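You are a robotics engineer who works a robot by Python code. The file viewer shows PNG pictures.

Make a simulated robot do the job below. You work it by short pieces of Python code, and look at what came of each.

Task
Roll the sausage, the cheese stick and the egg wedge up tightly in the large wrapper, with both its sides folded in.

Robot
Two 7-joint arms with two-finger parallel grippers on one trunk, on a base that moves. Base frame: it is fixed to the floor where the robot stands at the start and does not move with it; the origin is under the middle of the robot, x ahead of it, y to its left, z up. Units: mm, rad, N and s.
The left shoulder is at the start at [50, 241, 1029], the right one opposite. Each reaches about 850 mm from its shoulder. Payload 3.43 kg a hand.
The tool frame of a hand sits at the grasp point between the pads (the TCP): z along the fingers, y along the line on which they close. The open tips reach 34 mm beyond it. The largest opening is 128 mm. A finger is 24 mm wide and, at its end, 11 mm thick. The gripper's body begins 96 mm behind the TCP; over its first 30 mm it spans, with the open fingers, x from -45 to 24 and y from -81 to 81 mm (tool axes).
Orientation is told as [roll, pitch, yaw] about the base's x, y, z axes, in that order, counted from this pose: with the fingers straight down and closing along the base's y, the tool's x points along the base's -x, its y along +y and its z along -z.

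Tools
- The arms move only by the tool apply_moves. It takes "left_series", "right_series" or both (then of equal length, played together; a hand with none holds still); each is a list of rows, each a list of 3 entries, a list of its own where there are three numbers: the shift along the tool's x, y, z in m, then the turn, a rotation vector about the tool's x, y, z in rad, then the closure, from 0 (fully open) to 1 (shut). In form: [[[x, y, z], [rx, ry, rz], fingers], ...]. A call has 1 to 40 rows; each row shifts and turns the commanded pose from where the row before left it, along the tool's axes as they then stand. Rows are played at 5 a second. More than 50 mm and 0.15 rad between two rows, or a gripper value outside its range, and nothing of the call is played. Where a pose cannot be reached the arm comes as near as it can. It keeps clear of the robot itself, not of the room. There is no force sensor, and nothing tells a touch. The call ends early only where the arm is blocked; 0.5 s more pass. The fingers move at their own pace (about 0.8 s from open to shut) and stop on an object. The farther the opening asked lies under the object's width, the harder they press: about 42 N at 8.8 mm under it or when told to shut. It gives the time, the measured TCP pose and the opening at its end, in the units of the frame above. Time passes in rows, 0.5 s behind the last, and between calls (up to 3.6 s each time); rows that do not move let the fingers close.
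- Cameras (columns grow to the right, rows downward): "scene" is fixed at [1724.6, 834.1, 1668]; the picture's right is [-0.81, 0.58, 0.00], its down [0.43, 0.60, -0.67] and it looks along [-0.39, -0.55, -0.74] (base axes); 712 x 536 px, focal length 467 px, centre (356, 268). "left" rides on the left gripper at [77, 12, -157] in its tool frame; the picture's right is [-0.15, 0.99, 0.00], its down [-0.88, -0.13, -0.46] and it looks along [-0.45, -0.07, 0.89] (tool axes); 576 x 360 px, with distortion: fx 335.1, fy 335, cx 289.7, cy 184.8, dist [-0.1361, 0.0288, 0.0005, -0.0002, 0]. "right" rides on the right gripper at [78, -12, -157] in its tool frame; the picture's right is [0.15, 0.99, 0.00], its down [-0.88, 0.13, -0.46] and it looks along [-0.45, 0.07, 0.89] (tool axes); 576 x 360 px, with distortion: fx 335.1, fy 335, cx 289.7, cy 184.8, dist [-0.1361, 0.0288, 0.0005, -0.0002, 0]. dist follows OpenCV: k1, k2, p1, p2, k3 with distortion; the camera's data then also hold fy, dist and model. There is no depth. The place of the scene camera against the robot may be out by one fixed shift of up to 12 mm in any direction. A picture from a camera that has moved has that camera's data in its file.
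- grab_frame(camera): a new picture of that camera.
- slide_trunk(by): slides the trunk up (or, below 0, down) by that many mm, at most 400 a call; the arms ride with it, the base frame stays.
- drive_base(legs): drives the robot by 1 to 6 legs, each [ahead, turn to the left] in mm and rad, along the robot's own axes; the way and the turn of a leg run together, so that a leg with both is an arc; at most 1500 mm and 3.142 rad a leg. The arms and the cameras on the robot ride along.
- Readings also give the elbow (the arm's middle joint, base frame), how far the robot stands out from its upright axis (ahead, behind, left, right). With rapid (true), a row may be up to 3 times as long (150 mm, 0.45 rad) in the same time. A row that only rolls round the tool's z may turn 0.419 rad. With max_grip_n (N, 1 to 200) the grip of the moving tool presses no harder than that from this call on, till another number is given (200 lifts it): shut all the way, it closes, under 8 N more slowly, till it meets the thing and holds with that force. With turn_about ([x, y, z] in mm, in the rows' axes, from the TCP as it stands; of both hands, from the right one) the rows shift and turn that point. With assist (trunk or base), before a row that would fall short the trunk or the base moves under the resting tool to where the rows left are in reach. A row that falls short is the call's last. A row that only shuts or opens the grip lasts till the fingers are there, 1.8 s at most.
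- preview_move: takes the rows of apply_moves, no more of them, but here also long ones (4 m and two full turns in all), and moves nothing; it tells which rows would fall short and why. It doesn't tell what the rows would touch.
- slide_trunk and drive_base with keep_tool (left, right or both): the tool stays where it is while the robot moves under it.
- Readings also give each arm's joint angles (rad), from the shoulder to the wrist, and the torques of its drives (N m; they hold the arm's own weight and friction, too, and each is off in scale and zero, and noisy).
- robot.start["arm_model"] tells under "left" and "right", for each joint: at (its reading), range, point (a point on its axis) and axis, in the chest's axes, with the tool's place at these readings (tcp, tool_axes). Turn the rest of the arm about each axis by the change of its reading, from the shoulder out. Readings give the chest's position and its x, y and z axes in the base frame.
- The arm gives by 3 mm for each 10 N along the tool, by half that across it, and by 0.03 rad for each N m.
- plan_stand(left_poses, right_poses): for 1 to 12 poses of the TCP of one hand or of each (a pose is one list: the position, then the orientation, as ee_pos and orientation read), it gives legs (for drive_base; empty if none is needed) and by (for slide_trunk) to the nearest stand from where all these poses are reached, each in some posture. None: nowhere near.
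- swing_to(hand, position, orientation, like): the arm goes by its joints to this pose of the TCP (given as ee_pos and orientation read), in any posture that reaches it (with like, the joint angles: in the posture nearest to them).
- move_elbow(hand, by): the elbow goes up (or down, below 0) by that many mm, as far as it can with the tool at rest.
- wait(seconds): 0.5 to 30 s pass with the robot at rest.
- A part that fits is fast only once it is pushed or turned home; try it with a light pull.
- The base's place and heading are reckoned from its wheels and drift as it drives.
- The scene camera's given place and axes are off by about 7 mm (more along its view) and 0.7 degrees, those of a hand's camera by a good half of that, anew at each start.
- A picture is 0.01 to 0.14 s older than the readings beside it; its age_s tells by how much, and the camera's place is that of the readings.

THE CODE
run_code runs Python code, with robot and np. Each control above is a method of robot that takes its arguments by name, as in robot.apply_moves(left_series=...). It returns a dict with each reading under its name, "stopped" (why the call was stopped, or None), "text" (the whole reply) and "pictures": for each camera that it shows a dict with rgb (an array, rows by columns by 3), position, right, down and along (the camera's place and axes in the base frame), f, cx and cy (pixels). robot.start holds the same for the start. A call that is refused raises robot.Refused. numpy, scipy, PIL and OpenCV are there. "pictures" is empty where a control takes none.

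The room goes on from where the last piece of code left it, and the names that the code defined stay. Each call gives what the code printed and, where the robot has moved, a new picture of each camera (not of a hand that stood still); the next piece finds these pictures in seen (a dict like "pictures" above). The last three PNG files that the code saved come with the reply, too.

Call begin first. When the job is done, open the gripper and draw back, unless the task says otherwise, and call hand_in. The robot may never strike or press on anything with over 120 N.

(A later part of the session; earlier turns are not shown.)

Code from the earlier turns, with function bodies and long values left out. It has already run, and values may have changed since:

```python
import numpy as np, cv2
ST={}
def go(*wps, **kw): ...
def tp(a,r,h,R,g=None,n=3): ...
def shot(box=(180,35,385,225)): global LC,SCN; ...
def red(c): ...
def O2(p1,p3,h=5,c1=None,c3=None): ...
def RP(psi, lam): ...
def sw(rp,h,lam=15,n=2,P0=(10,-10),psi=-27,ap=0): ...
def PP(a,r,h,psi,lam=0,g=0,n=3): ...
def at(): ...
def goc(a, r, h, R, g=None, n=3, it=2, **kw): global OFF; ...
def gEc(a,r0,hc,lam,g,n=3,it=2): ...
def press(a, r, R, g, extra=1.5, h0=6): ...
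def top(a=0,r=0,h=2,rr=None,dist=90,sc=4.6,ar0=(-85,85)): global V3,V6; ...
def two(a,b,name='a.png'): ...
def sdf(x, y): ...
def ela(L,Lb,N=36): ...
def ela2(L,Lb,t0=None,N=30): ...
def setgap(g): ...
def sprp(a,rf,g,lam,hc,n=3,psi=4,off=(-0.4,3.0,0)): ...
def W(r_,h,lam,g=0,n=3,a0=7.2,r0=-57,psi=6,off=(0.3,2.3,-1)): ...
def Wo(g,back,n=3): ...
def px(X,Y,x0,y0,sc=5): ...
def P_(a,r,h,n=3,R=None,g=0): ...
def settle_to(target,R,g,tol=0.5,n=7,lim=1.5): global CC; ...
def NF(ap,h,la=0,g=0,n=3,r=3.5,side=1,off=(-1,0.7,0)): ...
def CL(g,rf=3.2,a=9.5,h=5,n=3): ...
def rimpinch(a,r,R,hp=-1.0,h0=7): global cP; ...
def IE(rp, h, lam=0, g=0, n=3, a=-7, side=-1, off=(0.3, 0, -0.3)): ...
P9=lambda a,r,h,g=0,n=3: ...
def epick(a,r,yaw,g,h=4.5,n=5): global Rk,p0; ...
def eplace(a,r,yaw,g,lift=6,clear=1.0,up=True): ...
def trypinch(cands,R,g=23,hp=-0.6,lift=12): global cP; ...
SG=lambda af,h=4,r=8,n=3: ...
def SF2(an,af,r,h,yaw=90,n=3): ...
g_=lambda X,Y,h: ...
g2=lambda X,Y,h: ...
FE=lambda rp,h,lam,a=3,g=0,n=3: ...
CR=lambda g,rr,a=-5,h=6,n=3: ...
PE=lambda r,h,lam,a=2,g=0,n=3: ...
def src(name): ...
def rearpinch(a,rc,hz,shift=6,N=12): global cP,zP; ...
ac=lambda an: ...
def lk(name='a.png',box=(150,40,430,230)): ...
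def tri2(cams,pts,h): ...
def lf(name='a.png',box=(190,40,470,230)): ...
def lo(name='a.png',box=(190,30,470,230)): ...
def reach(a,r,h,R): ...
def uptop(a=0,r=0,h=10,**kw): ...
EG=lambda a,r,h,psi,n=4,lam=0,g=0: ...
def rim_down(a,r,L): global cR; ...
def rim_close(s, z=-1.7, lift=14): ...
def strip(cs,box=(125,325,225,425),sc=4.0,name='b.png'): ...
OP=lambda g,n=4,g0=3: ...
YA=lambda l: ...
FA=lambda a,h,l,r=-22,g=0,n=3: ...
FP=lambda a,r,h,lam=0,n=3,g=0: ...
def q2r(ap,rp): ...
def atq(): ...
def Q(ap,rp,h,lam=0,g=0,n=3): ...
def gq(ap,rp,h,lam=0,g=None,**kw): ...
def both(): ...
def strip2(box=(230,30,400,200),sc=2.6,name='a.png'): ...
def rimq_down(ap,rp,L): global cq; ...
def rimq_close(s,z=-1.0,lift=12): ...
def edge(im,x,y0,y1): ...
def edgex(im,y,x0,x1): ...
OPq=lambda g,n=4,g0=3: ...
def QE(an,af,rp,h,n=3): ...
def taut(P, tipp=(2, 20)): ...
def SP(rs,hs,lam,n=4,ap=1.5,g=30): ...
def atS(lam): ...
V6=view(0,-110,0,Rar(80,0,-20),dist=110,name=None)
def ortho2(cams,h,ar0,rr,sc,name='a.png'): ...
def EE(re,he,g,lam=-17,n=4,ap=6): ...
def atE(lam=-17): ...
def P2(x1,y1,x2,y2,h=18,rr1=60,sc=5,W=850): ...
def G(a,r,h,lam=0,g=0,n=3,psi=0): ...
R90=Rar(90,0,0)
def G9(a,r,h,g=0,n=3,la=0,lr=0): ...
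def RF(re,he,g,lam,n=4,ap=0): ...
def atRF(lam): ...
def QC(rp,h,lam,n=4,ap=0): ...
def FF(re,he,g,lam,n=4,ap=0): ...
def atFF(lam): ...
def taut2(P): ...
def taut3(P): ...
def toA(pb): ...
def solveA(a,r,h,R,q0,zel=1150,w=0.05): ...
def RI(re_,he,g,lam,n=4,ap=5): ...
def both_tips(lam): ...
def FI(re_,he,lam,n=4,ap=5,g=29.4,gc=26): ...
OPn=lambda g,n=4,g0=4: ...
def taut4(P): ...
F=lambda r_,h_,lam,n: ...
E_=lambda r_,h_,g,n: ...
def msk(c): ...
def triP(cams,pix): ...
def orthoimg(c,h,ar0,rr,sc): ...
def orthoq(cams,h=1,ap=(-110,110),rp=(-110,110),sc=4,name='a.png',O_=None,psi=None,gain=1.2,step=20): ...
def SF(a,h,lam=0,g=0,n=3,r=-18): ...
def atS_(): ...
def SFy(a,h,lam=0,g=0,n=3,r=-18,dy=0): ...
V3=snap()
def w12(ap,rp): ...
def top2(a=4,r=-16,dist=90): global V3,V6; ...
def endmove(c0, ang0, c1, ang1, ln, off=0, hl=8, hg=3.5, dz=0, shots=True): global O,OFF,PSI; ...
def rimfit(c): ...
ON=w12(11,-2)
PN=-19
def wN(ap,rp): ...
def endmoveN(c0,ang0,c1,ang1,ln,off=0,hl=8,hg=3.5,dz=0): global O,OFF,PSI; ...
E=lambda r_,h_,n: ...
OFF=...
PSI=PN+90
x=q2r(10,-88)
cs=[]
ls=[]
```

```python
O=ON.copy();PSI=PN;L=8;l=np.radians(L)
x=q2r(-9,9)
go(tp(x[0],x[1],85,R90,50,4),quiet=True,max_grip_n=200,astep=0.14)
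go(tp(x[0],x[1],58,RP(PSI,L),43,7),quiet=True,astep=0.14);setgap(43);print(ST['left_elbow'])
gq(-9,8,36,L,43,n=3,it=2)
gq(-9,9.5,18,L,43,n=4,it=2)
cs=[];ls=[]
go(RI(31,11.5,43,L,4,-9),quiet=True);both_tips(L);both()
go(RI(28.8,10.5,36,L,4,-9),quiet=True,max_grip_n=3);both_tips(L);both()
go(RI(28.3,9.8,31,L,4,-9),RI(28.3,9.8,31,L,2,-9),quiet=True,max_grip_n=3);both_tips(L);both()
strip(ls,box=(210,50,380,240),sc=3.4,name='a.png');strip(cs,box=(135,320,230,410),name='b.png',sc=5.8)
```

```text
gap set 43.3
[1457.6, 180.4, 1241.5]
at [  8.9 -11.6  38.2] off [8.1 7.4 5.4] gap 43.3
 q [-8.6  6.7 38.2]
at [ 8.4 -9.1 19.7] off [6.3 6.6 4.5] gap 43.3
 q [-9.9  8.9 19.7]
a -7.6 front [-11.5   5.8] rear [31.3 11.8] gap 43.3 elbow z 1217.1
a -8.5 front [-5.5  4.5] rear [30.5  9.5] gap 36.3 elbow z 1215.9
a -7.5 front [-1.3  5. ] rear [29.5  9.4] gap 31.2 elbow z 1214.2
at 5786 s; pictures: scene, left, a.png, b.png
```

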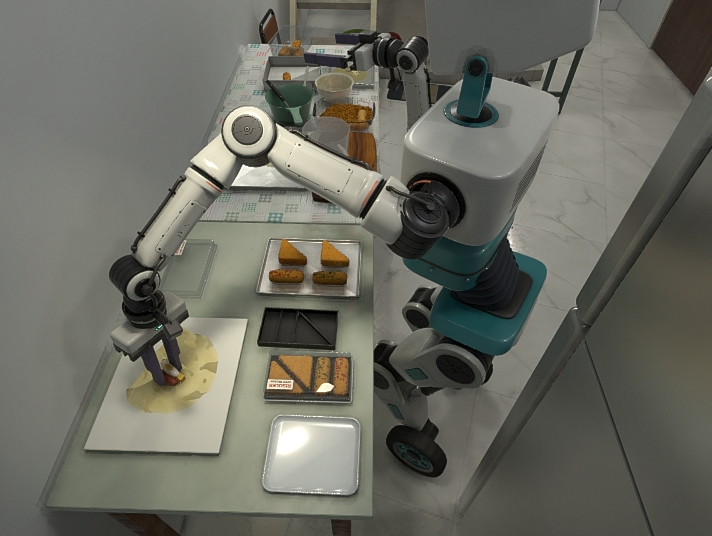

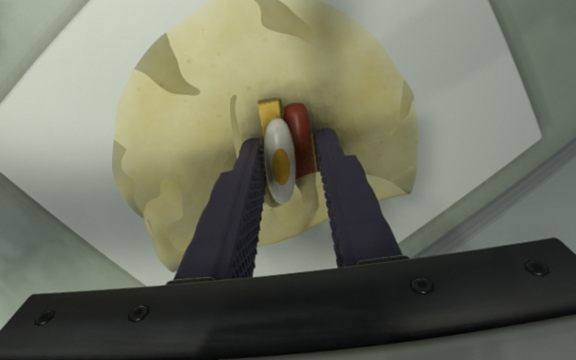

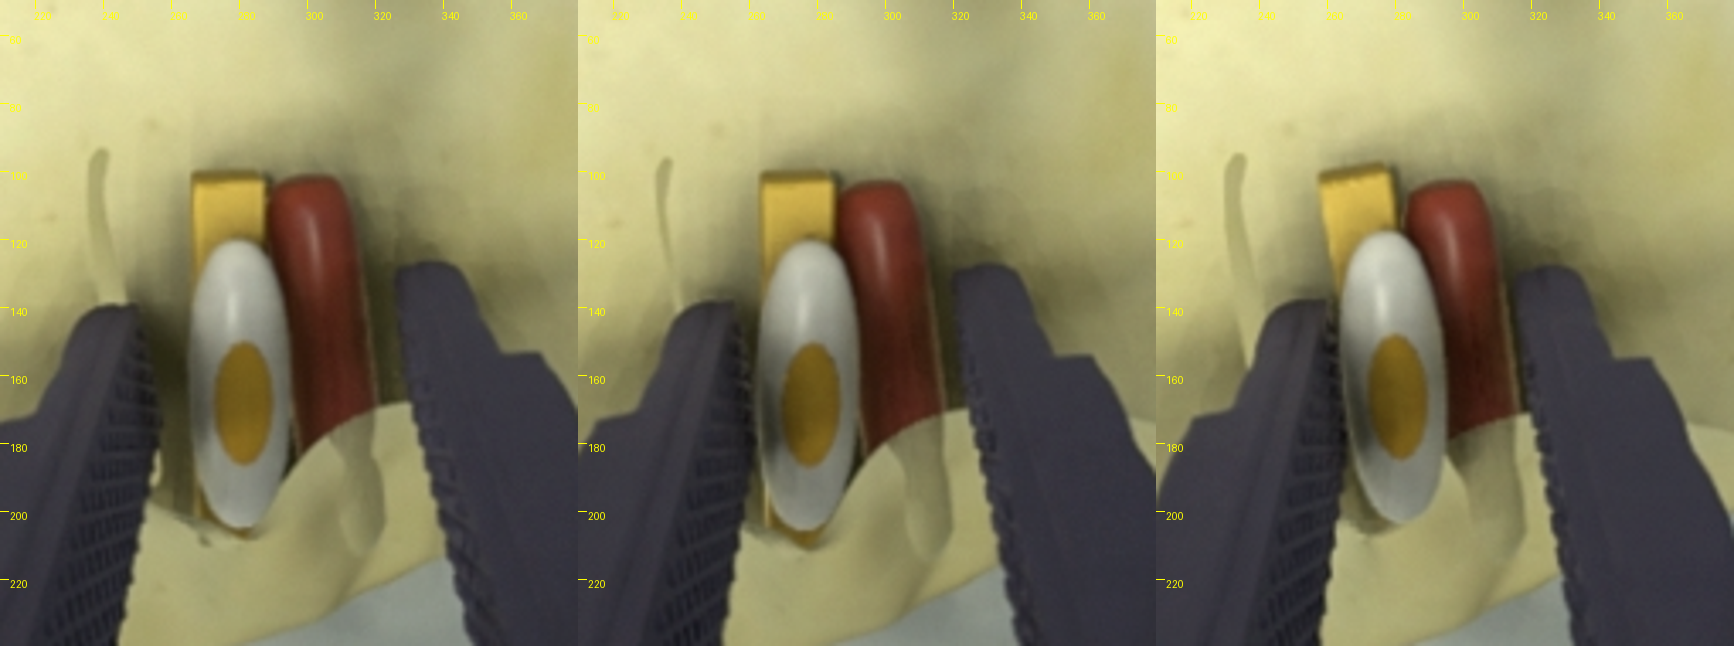

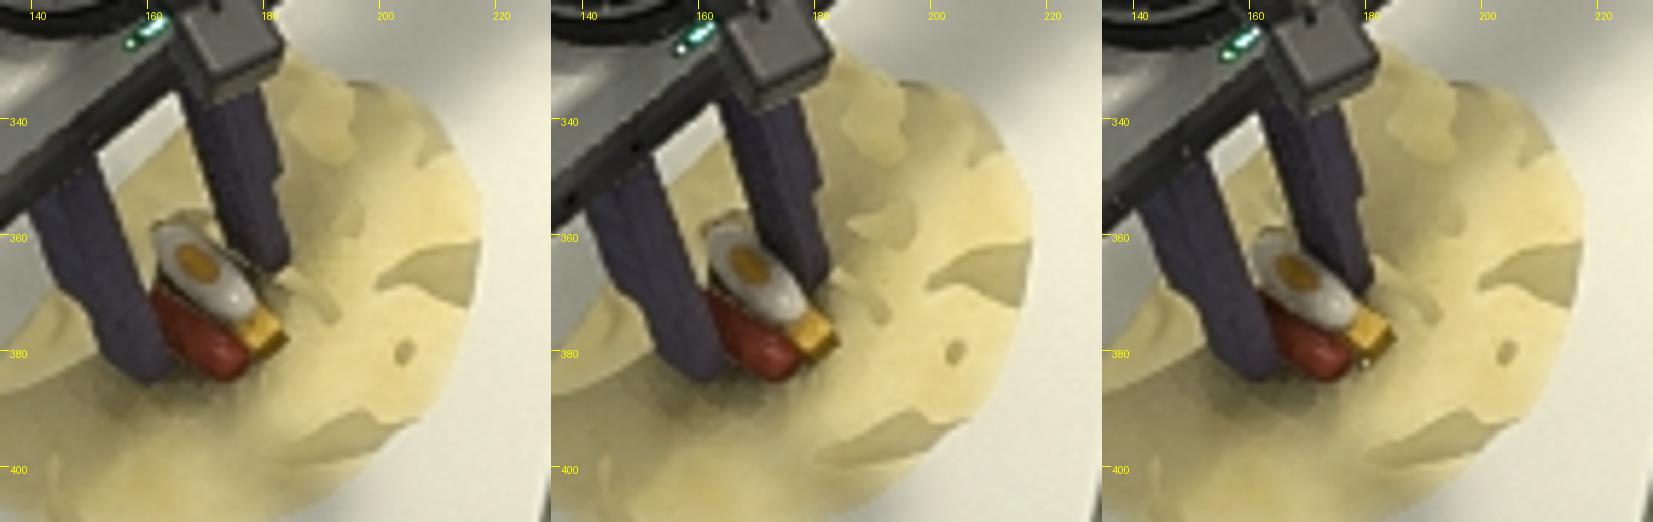

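```python
go(RI(30.5,10,39,L,3,-9),RI(31,11.5,43,L,3,-9),quiet=True,max_grip_n=20)
go(Q(-9,6,30,L,43,4),Q(-9,4,58,L,43,3),quiet=True)
O=ON.copy();PSI=PN+90
x=q2r(54,6)
go(tp(x[0],x[1],60,RP(PSI,-8),20,8),quiet=True,max_grip_n=200,astep=0.14);setgap(0)
gq(54,8,25,-8,0,n=3,it=2)
cs=[];ls=[]
go(SF(-8,10,-8,0,3,54),SF(-4,6,-8,0,3,54),quiet=True);print(np.round(atS_(),1));both()
go(SF(14,6.5,-8,0,5,54),SF(30,8,-8,0,4,53),quiet=True);print(np.round(atS_(),1));both()
go(SF(46,9,-8,0,4,51),quiet=True);print(np.round(atS_(),1));both()
go(SF(62,9,-6,0,4,42),quiet=True);print(np.round(atS_(),1));both()
strip(ls,box=(190,0,430,230),sc=1.9,name='a.png');strip(cs,box=(115,315,230,425),name='b.png',sc=4)
```

```text
gap set 0.0
at [25.4 31.7 27. ] off [7.9 6.  3.1] gap 0.0
 q [53.   7.1 27. ]
[-4.6 53.9  4.8  0. ]
[29.7 55.5  7.2  0. ]
[45.2 51.7  8.4  0. ]
[60.2 42.1  7.7  0. ]
at 5801 s; pictures: scene, left, a.png, b.png
```

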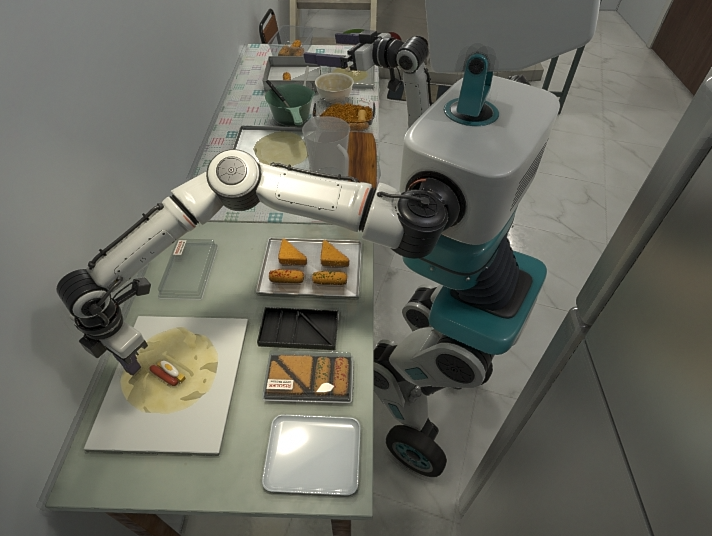

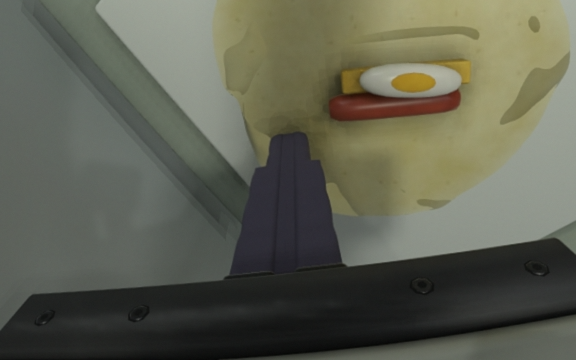

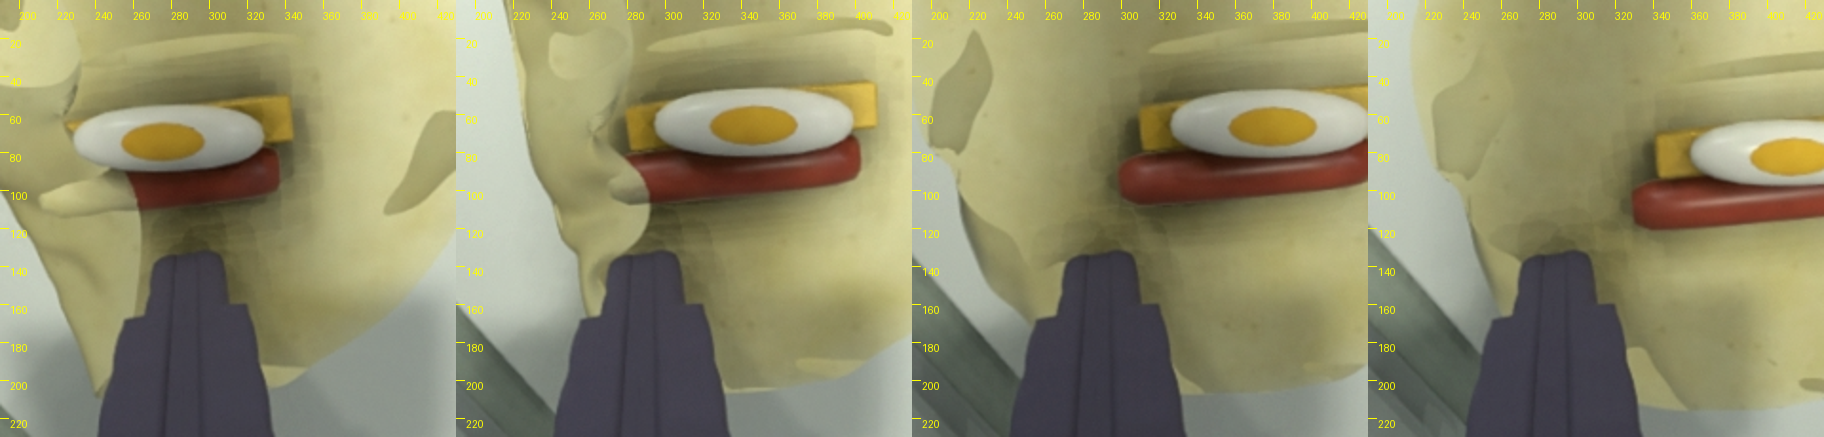

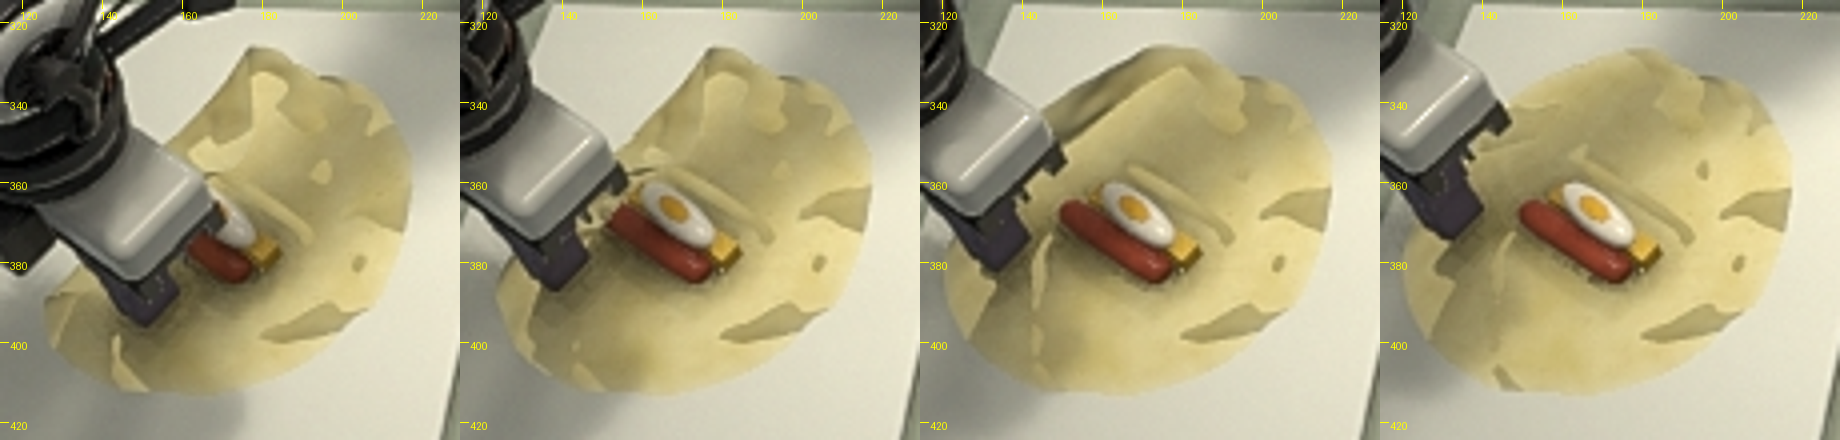

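```python
cs=[];ls=[]
go(SF(64,9,-4,0,3,30),SF(64,8,-3,0,3,17),quiet=True);print(np.round(atS_(),1))
go(SF(66,4.5,-2,0,2,17),SF(78,4,-1,0,4,17),SF(87,4,0,0,4,17),quiet=True);print(np.round(atS_(),1));both()
go(SF(87,-0.5,0,0,3,17),SF(87,-0.5,0,0,8,17),quiet=True);print(np.round(atS_(),1));both()
go(SF(87,10,0,0,3,17),SF(85,45,0,0,4,17),quiet=True);both()
strip(ls,box=(190,20,430,230),sc=2.4,name='b.png')
top2(20,-5);orthoq([V3,V6],h=8,ap=(-105,105),rp=(-60,70),sc=4.4,psi=PN,O_=ON,step=10)
```

```text
[63.7 17.6  8.4  0. ]
[86.3 16.3  3.2  0. ]
[86.9 15.9  0.9  0. ]
at 5814 s; pictures: scene, left, b.png, a.png
```

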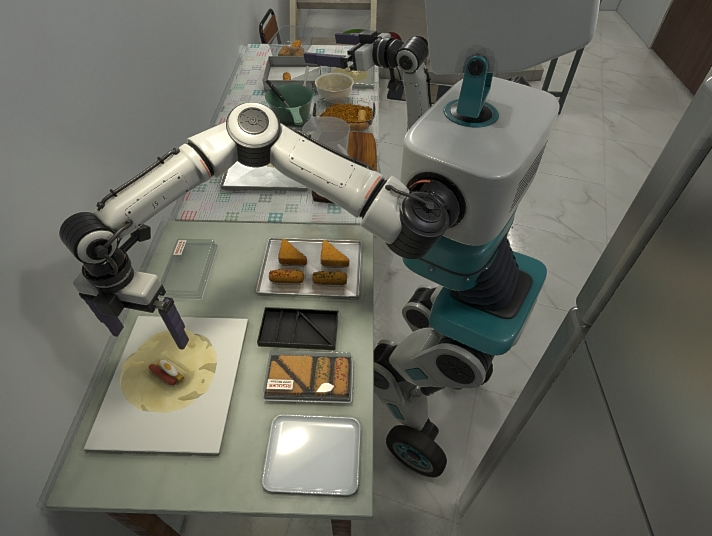

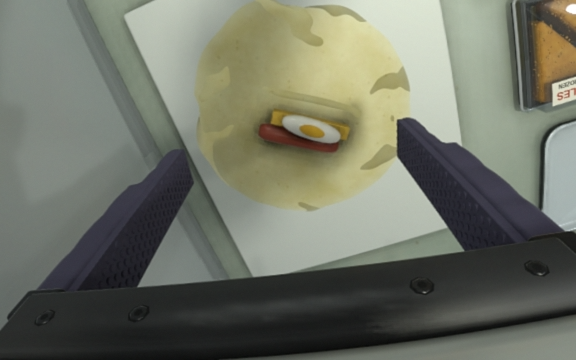

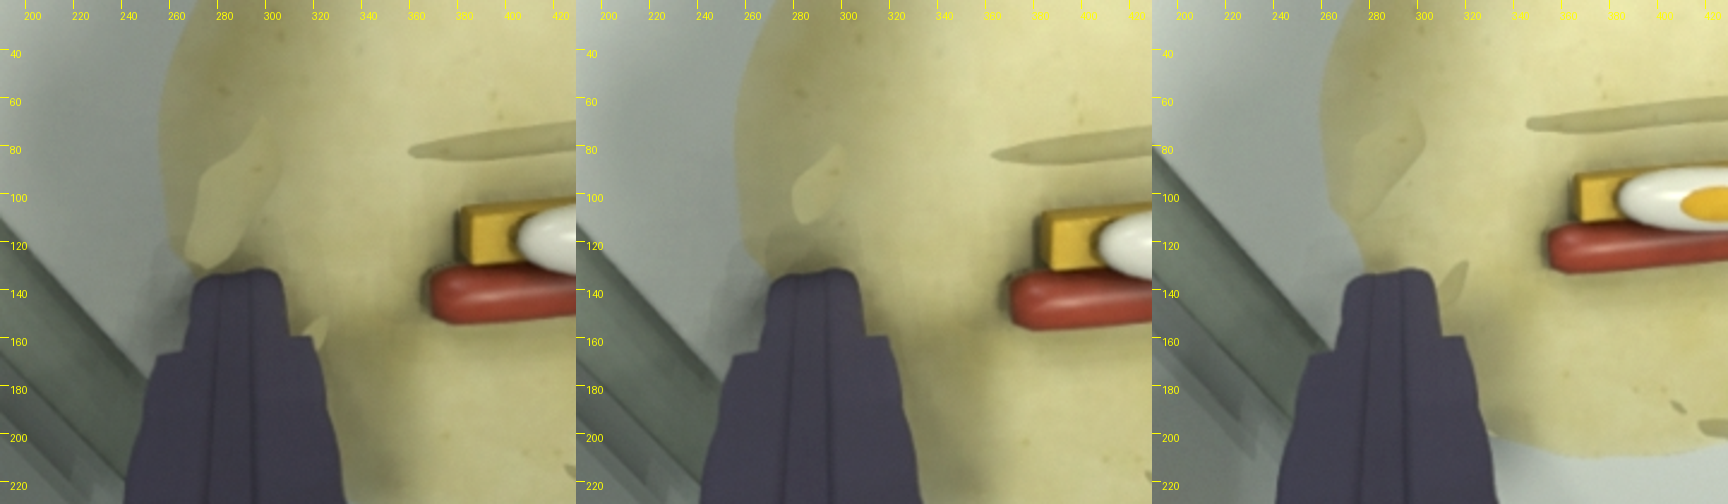

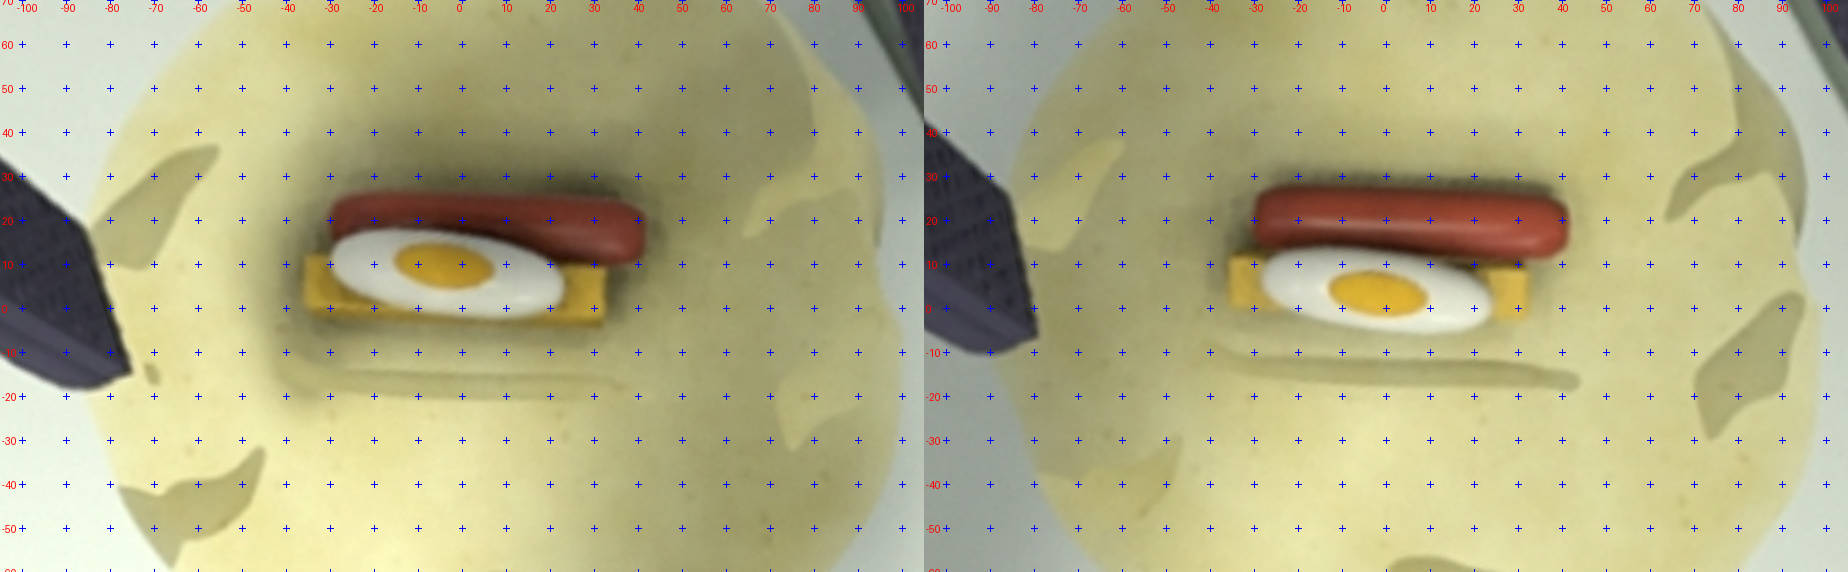

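```python
O=wN(2.8,12);PSI=PN+90-2
x=q2r(0,0)
go(tp(x[0],x[1],60,RP(PSI,0),90,6),quiet=True,astep=0.14,max_grip_n=200);setgap(90)
gq(0,0,32,0,90,n=3,it=2);gq(0,0,13,0,90,n=4,it=2)
cs=[];ls=[]
go(Q(0,0,6,0,90,3),quiet=True);print(atq());both()
p=atq();OFF=OFF+np.r_[q2r(p[0],p[1])-q2r(0,0),0]*0.7
go(Q(0,0,5.5,0,80,3),Q(0,0,5.5,0,75,3),quiet=True,max_grip_n=3);print(atq(),ST['left_finger_gap'])
go(Q(0,0,5.5,0,70,3),Q(0,0,5.5,0,70,3),quiet=True,max_grip_n=3);print(atq(),ST['left_finger_gap']);both()
go(Q(0,0,5.5,0,78,3),Q(0,0,6,0,86,3),Q(0,0,45,0,86,5),quiet=True,max_grip_n=20);both()
strip(ls,box=(180,60,400,220),sc=2.7,name='b.png')
top2(15,-5);orthoq([V3,V6],h=14,ap=(-50,60),rp=(-25,45),sc=8,psi=PN,O_=ON,step=10)
```

```text
gap set 89.7
at [ 22.1 -11.7  32.5] off [8.7 7.2 3.9] gap 89.7
 q [-1.  -1.2 32.5]
at [22.7 -9.9 13.5] off [8.  7.9 3.6] gap 89.7
 q [ 0.8 -1.1 13.5]
[1.3 0.7 6.5]
[-2.2 -0.4  4.9] 74.7
[-2.2 -0.4  4.8] 71.3
at 5833 s; pictures: scene, left, b.png, a.png
```

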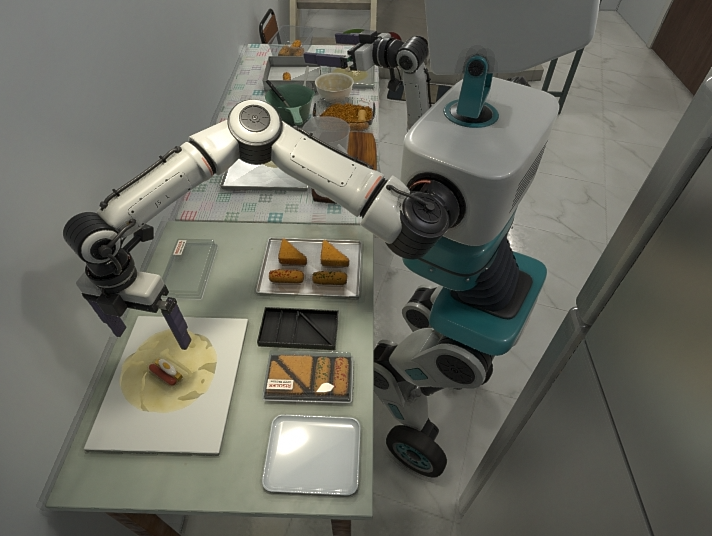

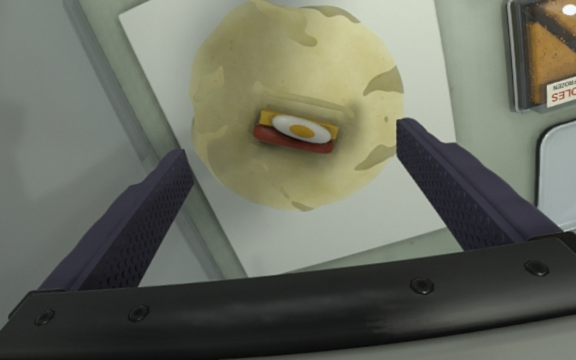

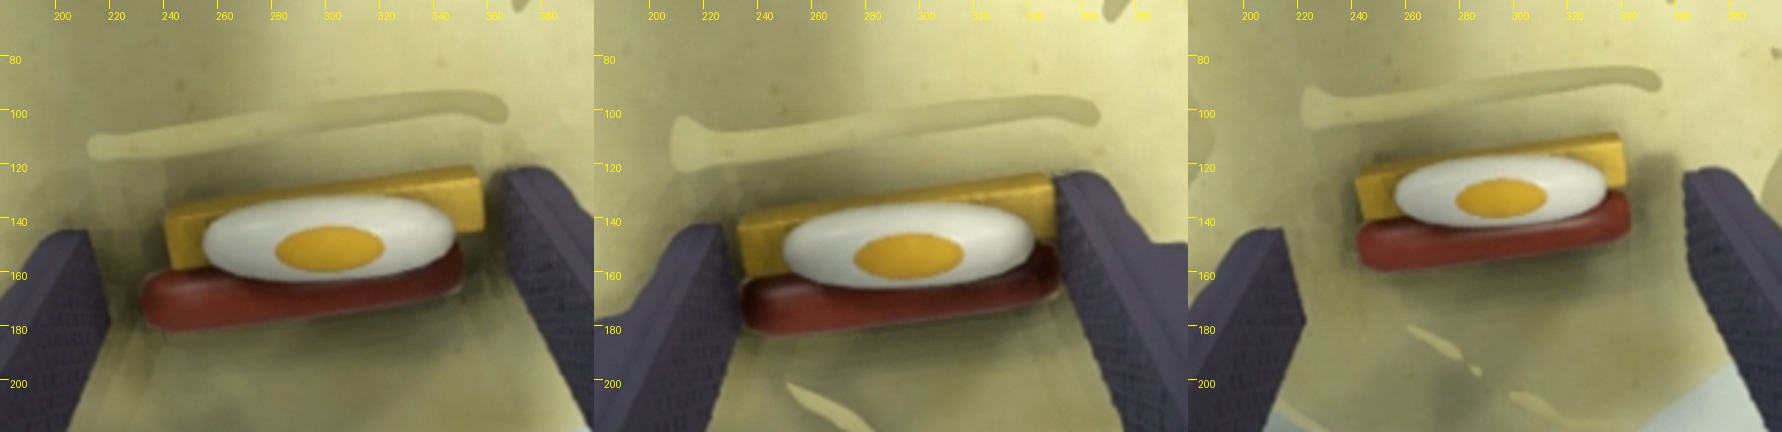

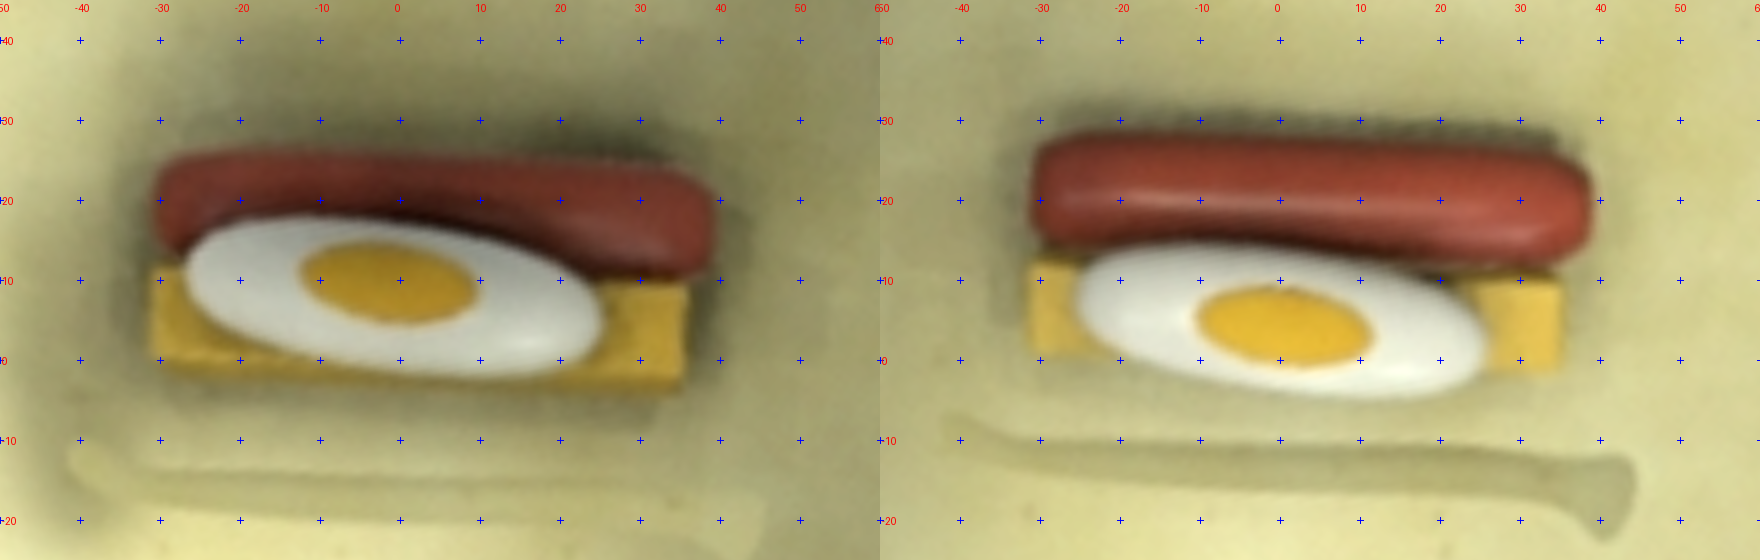

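```python
O=wN(-0.3,6.7);PSI=PN-5;L=12
x=q2r(0,0)
go(tp(x[0],x[1],85,R90,40,4),quiet=True,max_grip_n=200,astep=0.14)
go(tp(x[0],x[1],58,RP(PSI,L),26,7),quiet=True,astep=0.14);setgap(26);print(ST['left_elbow'])
gq(0,-1,38,L,26,n=3,it=2)
gq(0,0,27,L,26,n=3,it=2)
cs=[];ls=[]
go(Q(0,0.3,21,L,26,3),quiet=True);p=atq();OFF=OFF+0.6*np.r_[q2r(p[0],p[1])-q2r(0,0.3),p[2]-21];print(p)
go(Q(0,0.4,17.2,L,26,3),quiet=True);print(atq());both()
go(Q(0,0.4,17.2,L,20,3),Q(0,0.4,17.2,L,17,3),quiet=True,max_grip_n=3)
go(Q(0,0.4,17.6,L,9,3),Q(0,0.4,18,L,9,3),quiet=True,max_grip_n=3);pE=atq();print(pE,ST['left_finger_gap']);both()
go(Q(0,0.4,22,L,9,3),quiet=True);print(atq())
O=wN(7.5,7.2);PSI=PN-2
go(Q(pE[0],0.4,22,L,9,5),quiet=True);p=atq();OFF=OFF+0.6*np.r_[q2r(p[0],p[1])-q2r(pE[0],0.4),p[2]-22];print(p)
go(Q(pE[0],0.4,pE[2]+1.5,L,9,3),quiet=True);print(atq());both()
strip(ls,box=(220,70,370,220),sc=3.8,name='a.png')
```

```text
gap set 25.8
[1441.9, 176.2, 1249.3]
at [ 16.7 -16.5  37.2] off [7.8 6.2 3.1] gap 25.8
 q [ 0.9 -2.  37.2]
at [ 20.  -13.   27.1] off [10.2  7.9  2.8] gap 25.8
 q [ 2.4  2.5 27.1]
[-1.1 -0.9 21.3]
[-1.7 -1.  17.4]
[-2.7 -0.1 17.1] 15.6
[-1.6 -0.5 22.2]
[-5.1 -0.9 20.5]
[-2.2  0.8 19.3]
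at 5851 s; pictures: scene, left, a.png
```

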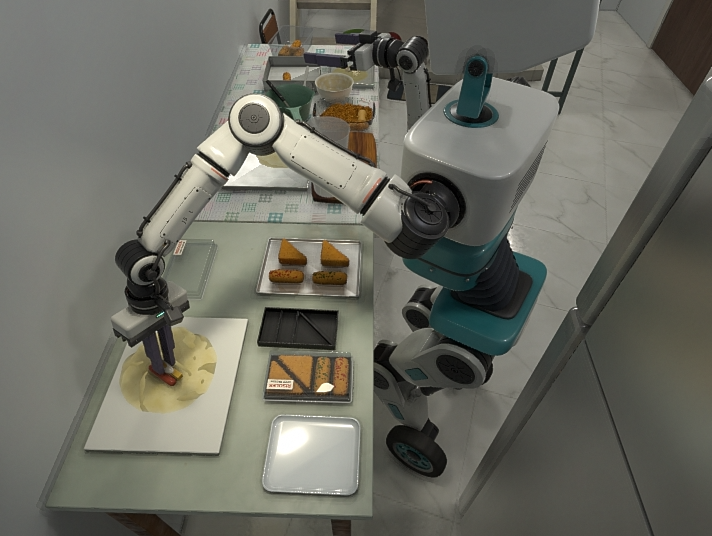

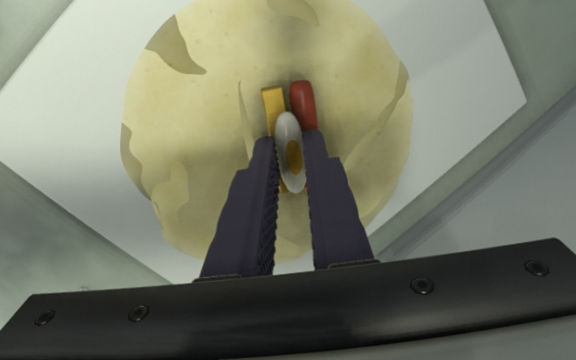

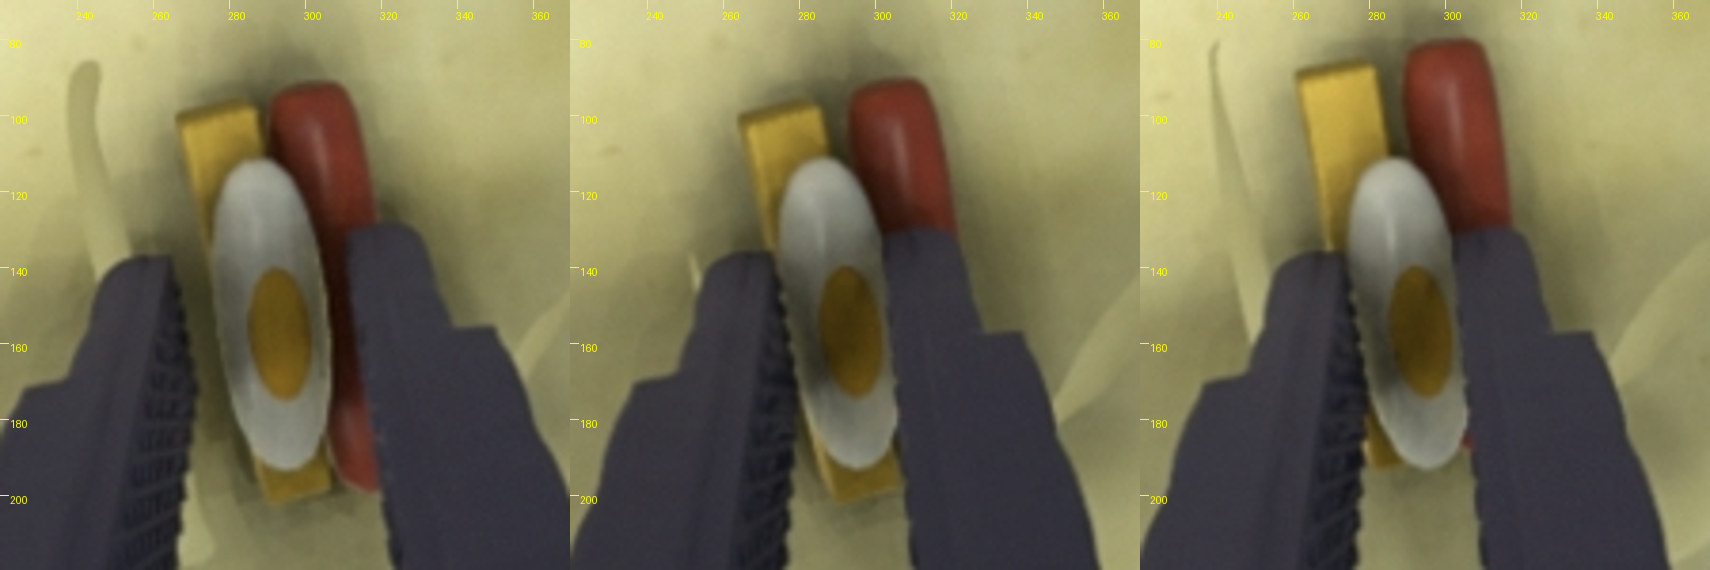

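```python
cs=[];ls=[]
go(Q(pE[0],-0.9,18.2,L,9,3),quiet=True);print(atq());both()
go(Q(pE[0],-0.9,17.8,L,18,3),Q(pE[0],-0.9,18.2,L,22,3),Q(pE[0],-0.9,18.2,L,22,2),quiet=True,max_grip_n=20);print(atq(),ST['left_finger_gap']);both()
go(Q(pE[0],-3.5,29,L,27,4),Q(pE[0],-5,42,L,27,3),quiet=True);both()
O=wN(4,0);PSI=PN-2
go(RI(34,34,56,0,5,0),quiet=True,max_grip_n=200);setgap(56)
gq(0,33.5-28,18,0,56,n=4,it=2)
go(RI(32.5,5,56,0,4,0),quiet=True);both_tips(0);both()
strip(ls,box=(200,60,380,220),sc=2.6,name='a.png')
orthoq([ls[-1]],h=10,ap=(-50,60),rp=(-25,45),sc=8,psi=PN-2,O_=O,step=10,name='b.png')
```

```text
[-2.1 -1.7 19.7]
[-2.5 -1.3 19.7] 22.0
gap set 56.0
at [ 20.5 -16.7  18.5] off [8.1 7.1 4.4] gap 56.0
 q [-0.2  5.7 18.5]
a 0.4 front [-23.7   4.8] rear [32.3  4.8] gap 56.0 elbow z 1214.3
at 5861 s; pictures: scene, left, a.png, b.png
```

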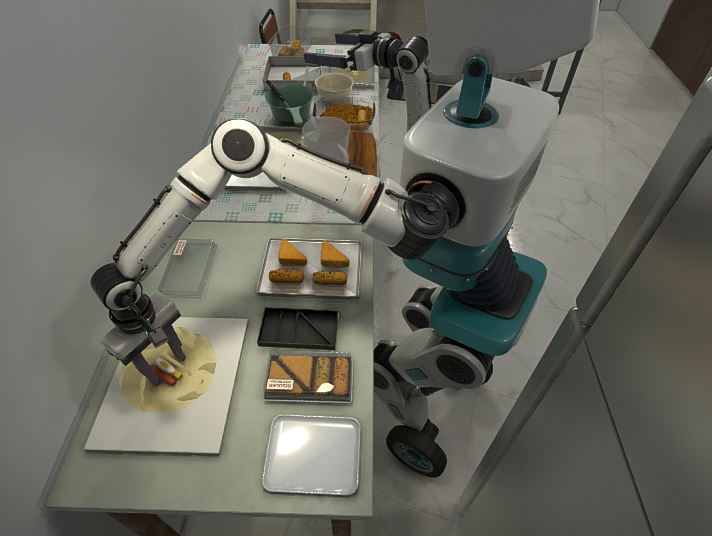

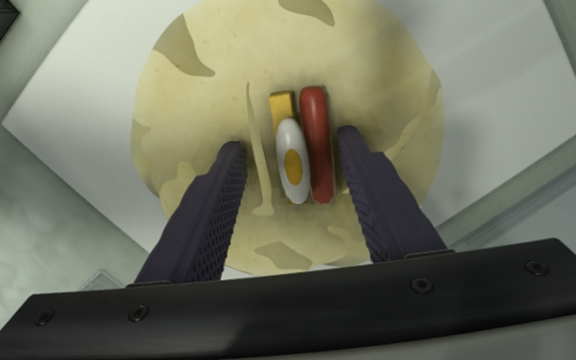

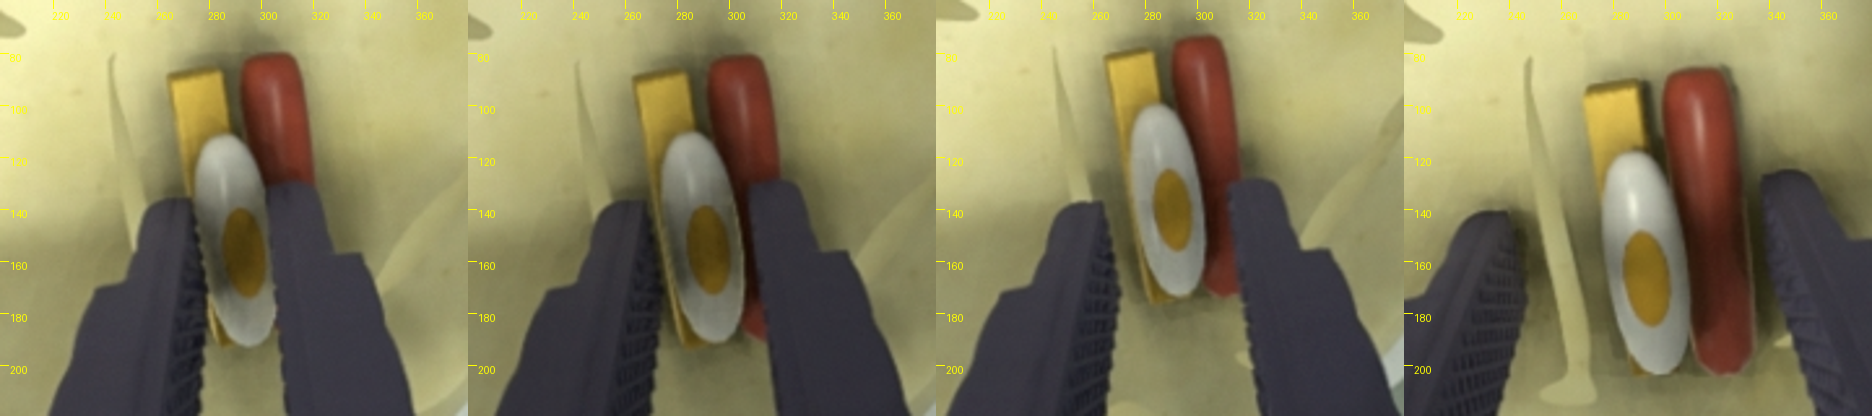

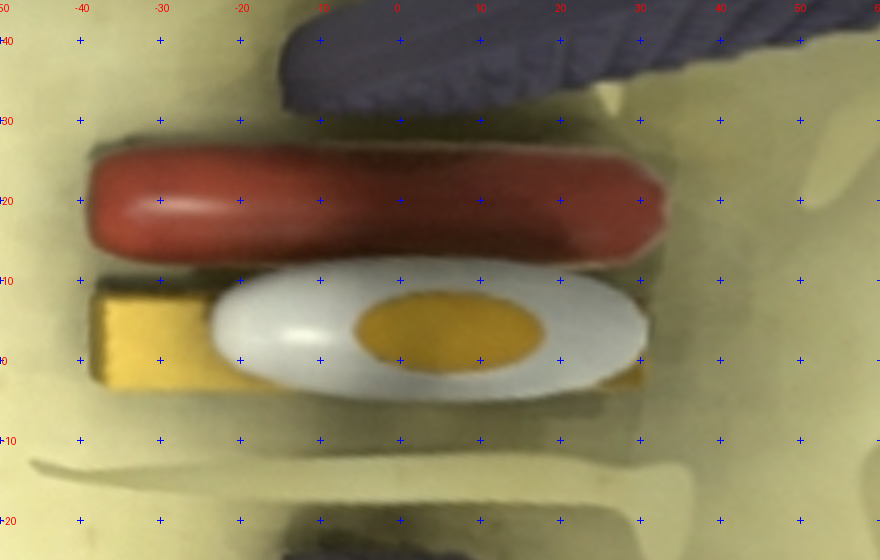

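```python
cs=[];ls=[]
go(RI(28.6,5,56,0,3,0),quiet=True);both_tips(0);both()
go(RI(25.4,8,56,0,4,0),quiet=True);both_tips(0);both()
go(RI(30,9,56,0,2,0),RI(32,45,56,0,4,0),quiet=True);both()
strip(ls,box=(200,60,380,220),sc=3.2,name='b.png')
top2(15,-5);orthoq([V3,V6],h=14,ap=(-50,60),rp=(-25,45),sc=8,psi=PN,O_=ON,step=10)
orthoq([V3,V6],h=1.3,ap=(-110,110),rp=(-105,105),sc=4,psi=PN,O_=ON,step=20,name='c.png')
```

```text
a 0.5 front [-27.5   1.9] rear [28.5  1.9] gap 56.0 elbow z 1216.2
a -0.4 front [-30.8   6.5] rear [25.2  6.5] gap 56.0 elbow z 1219.6
at 5872 s; pictures: scene, left, b.png, a.png, c.png
```

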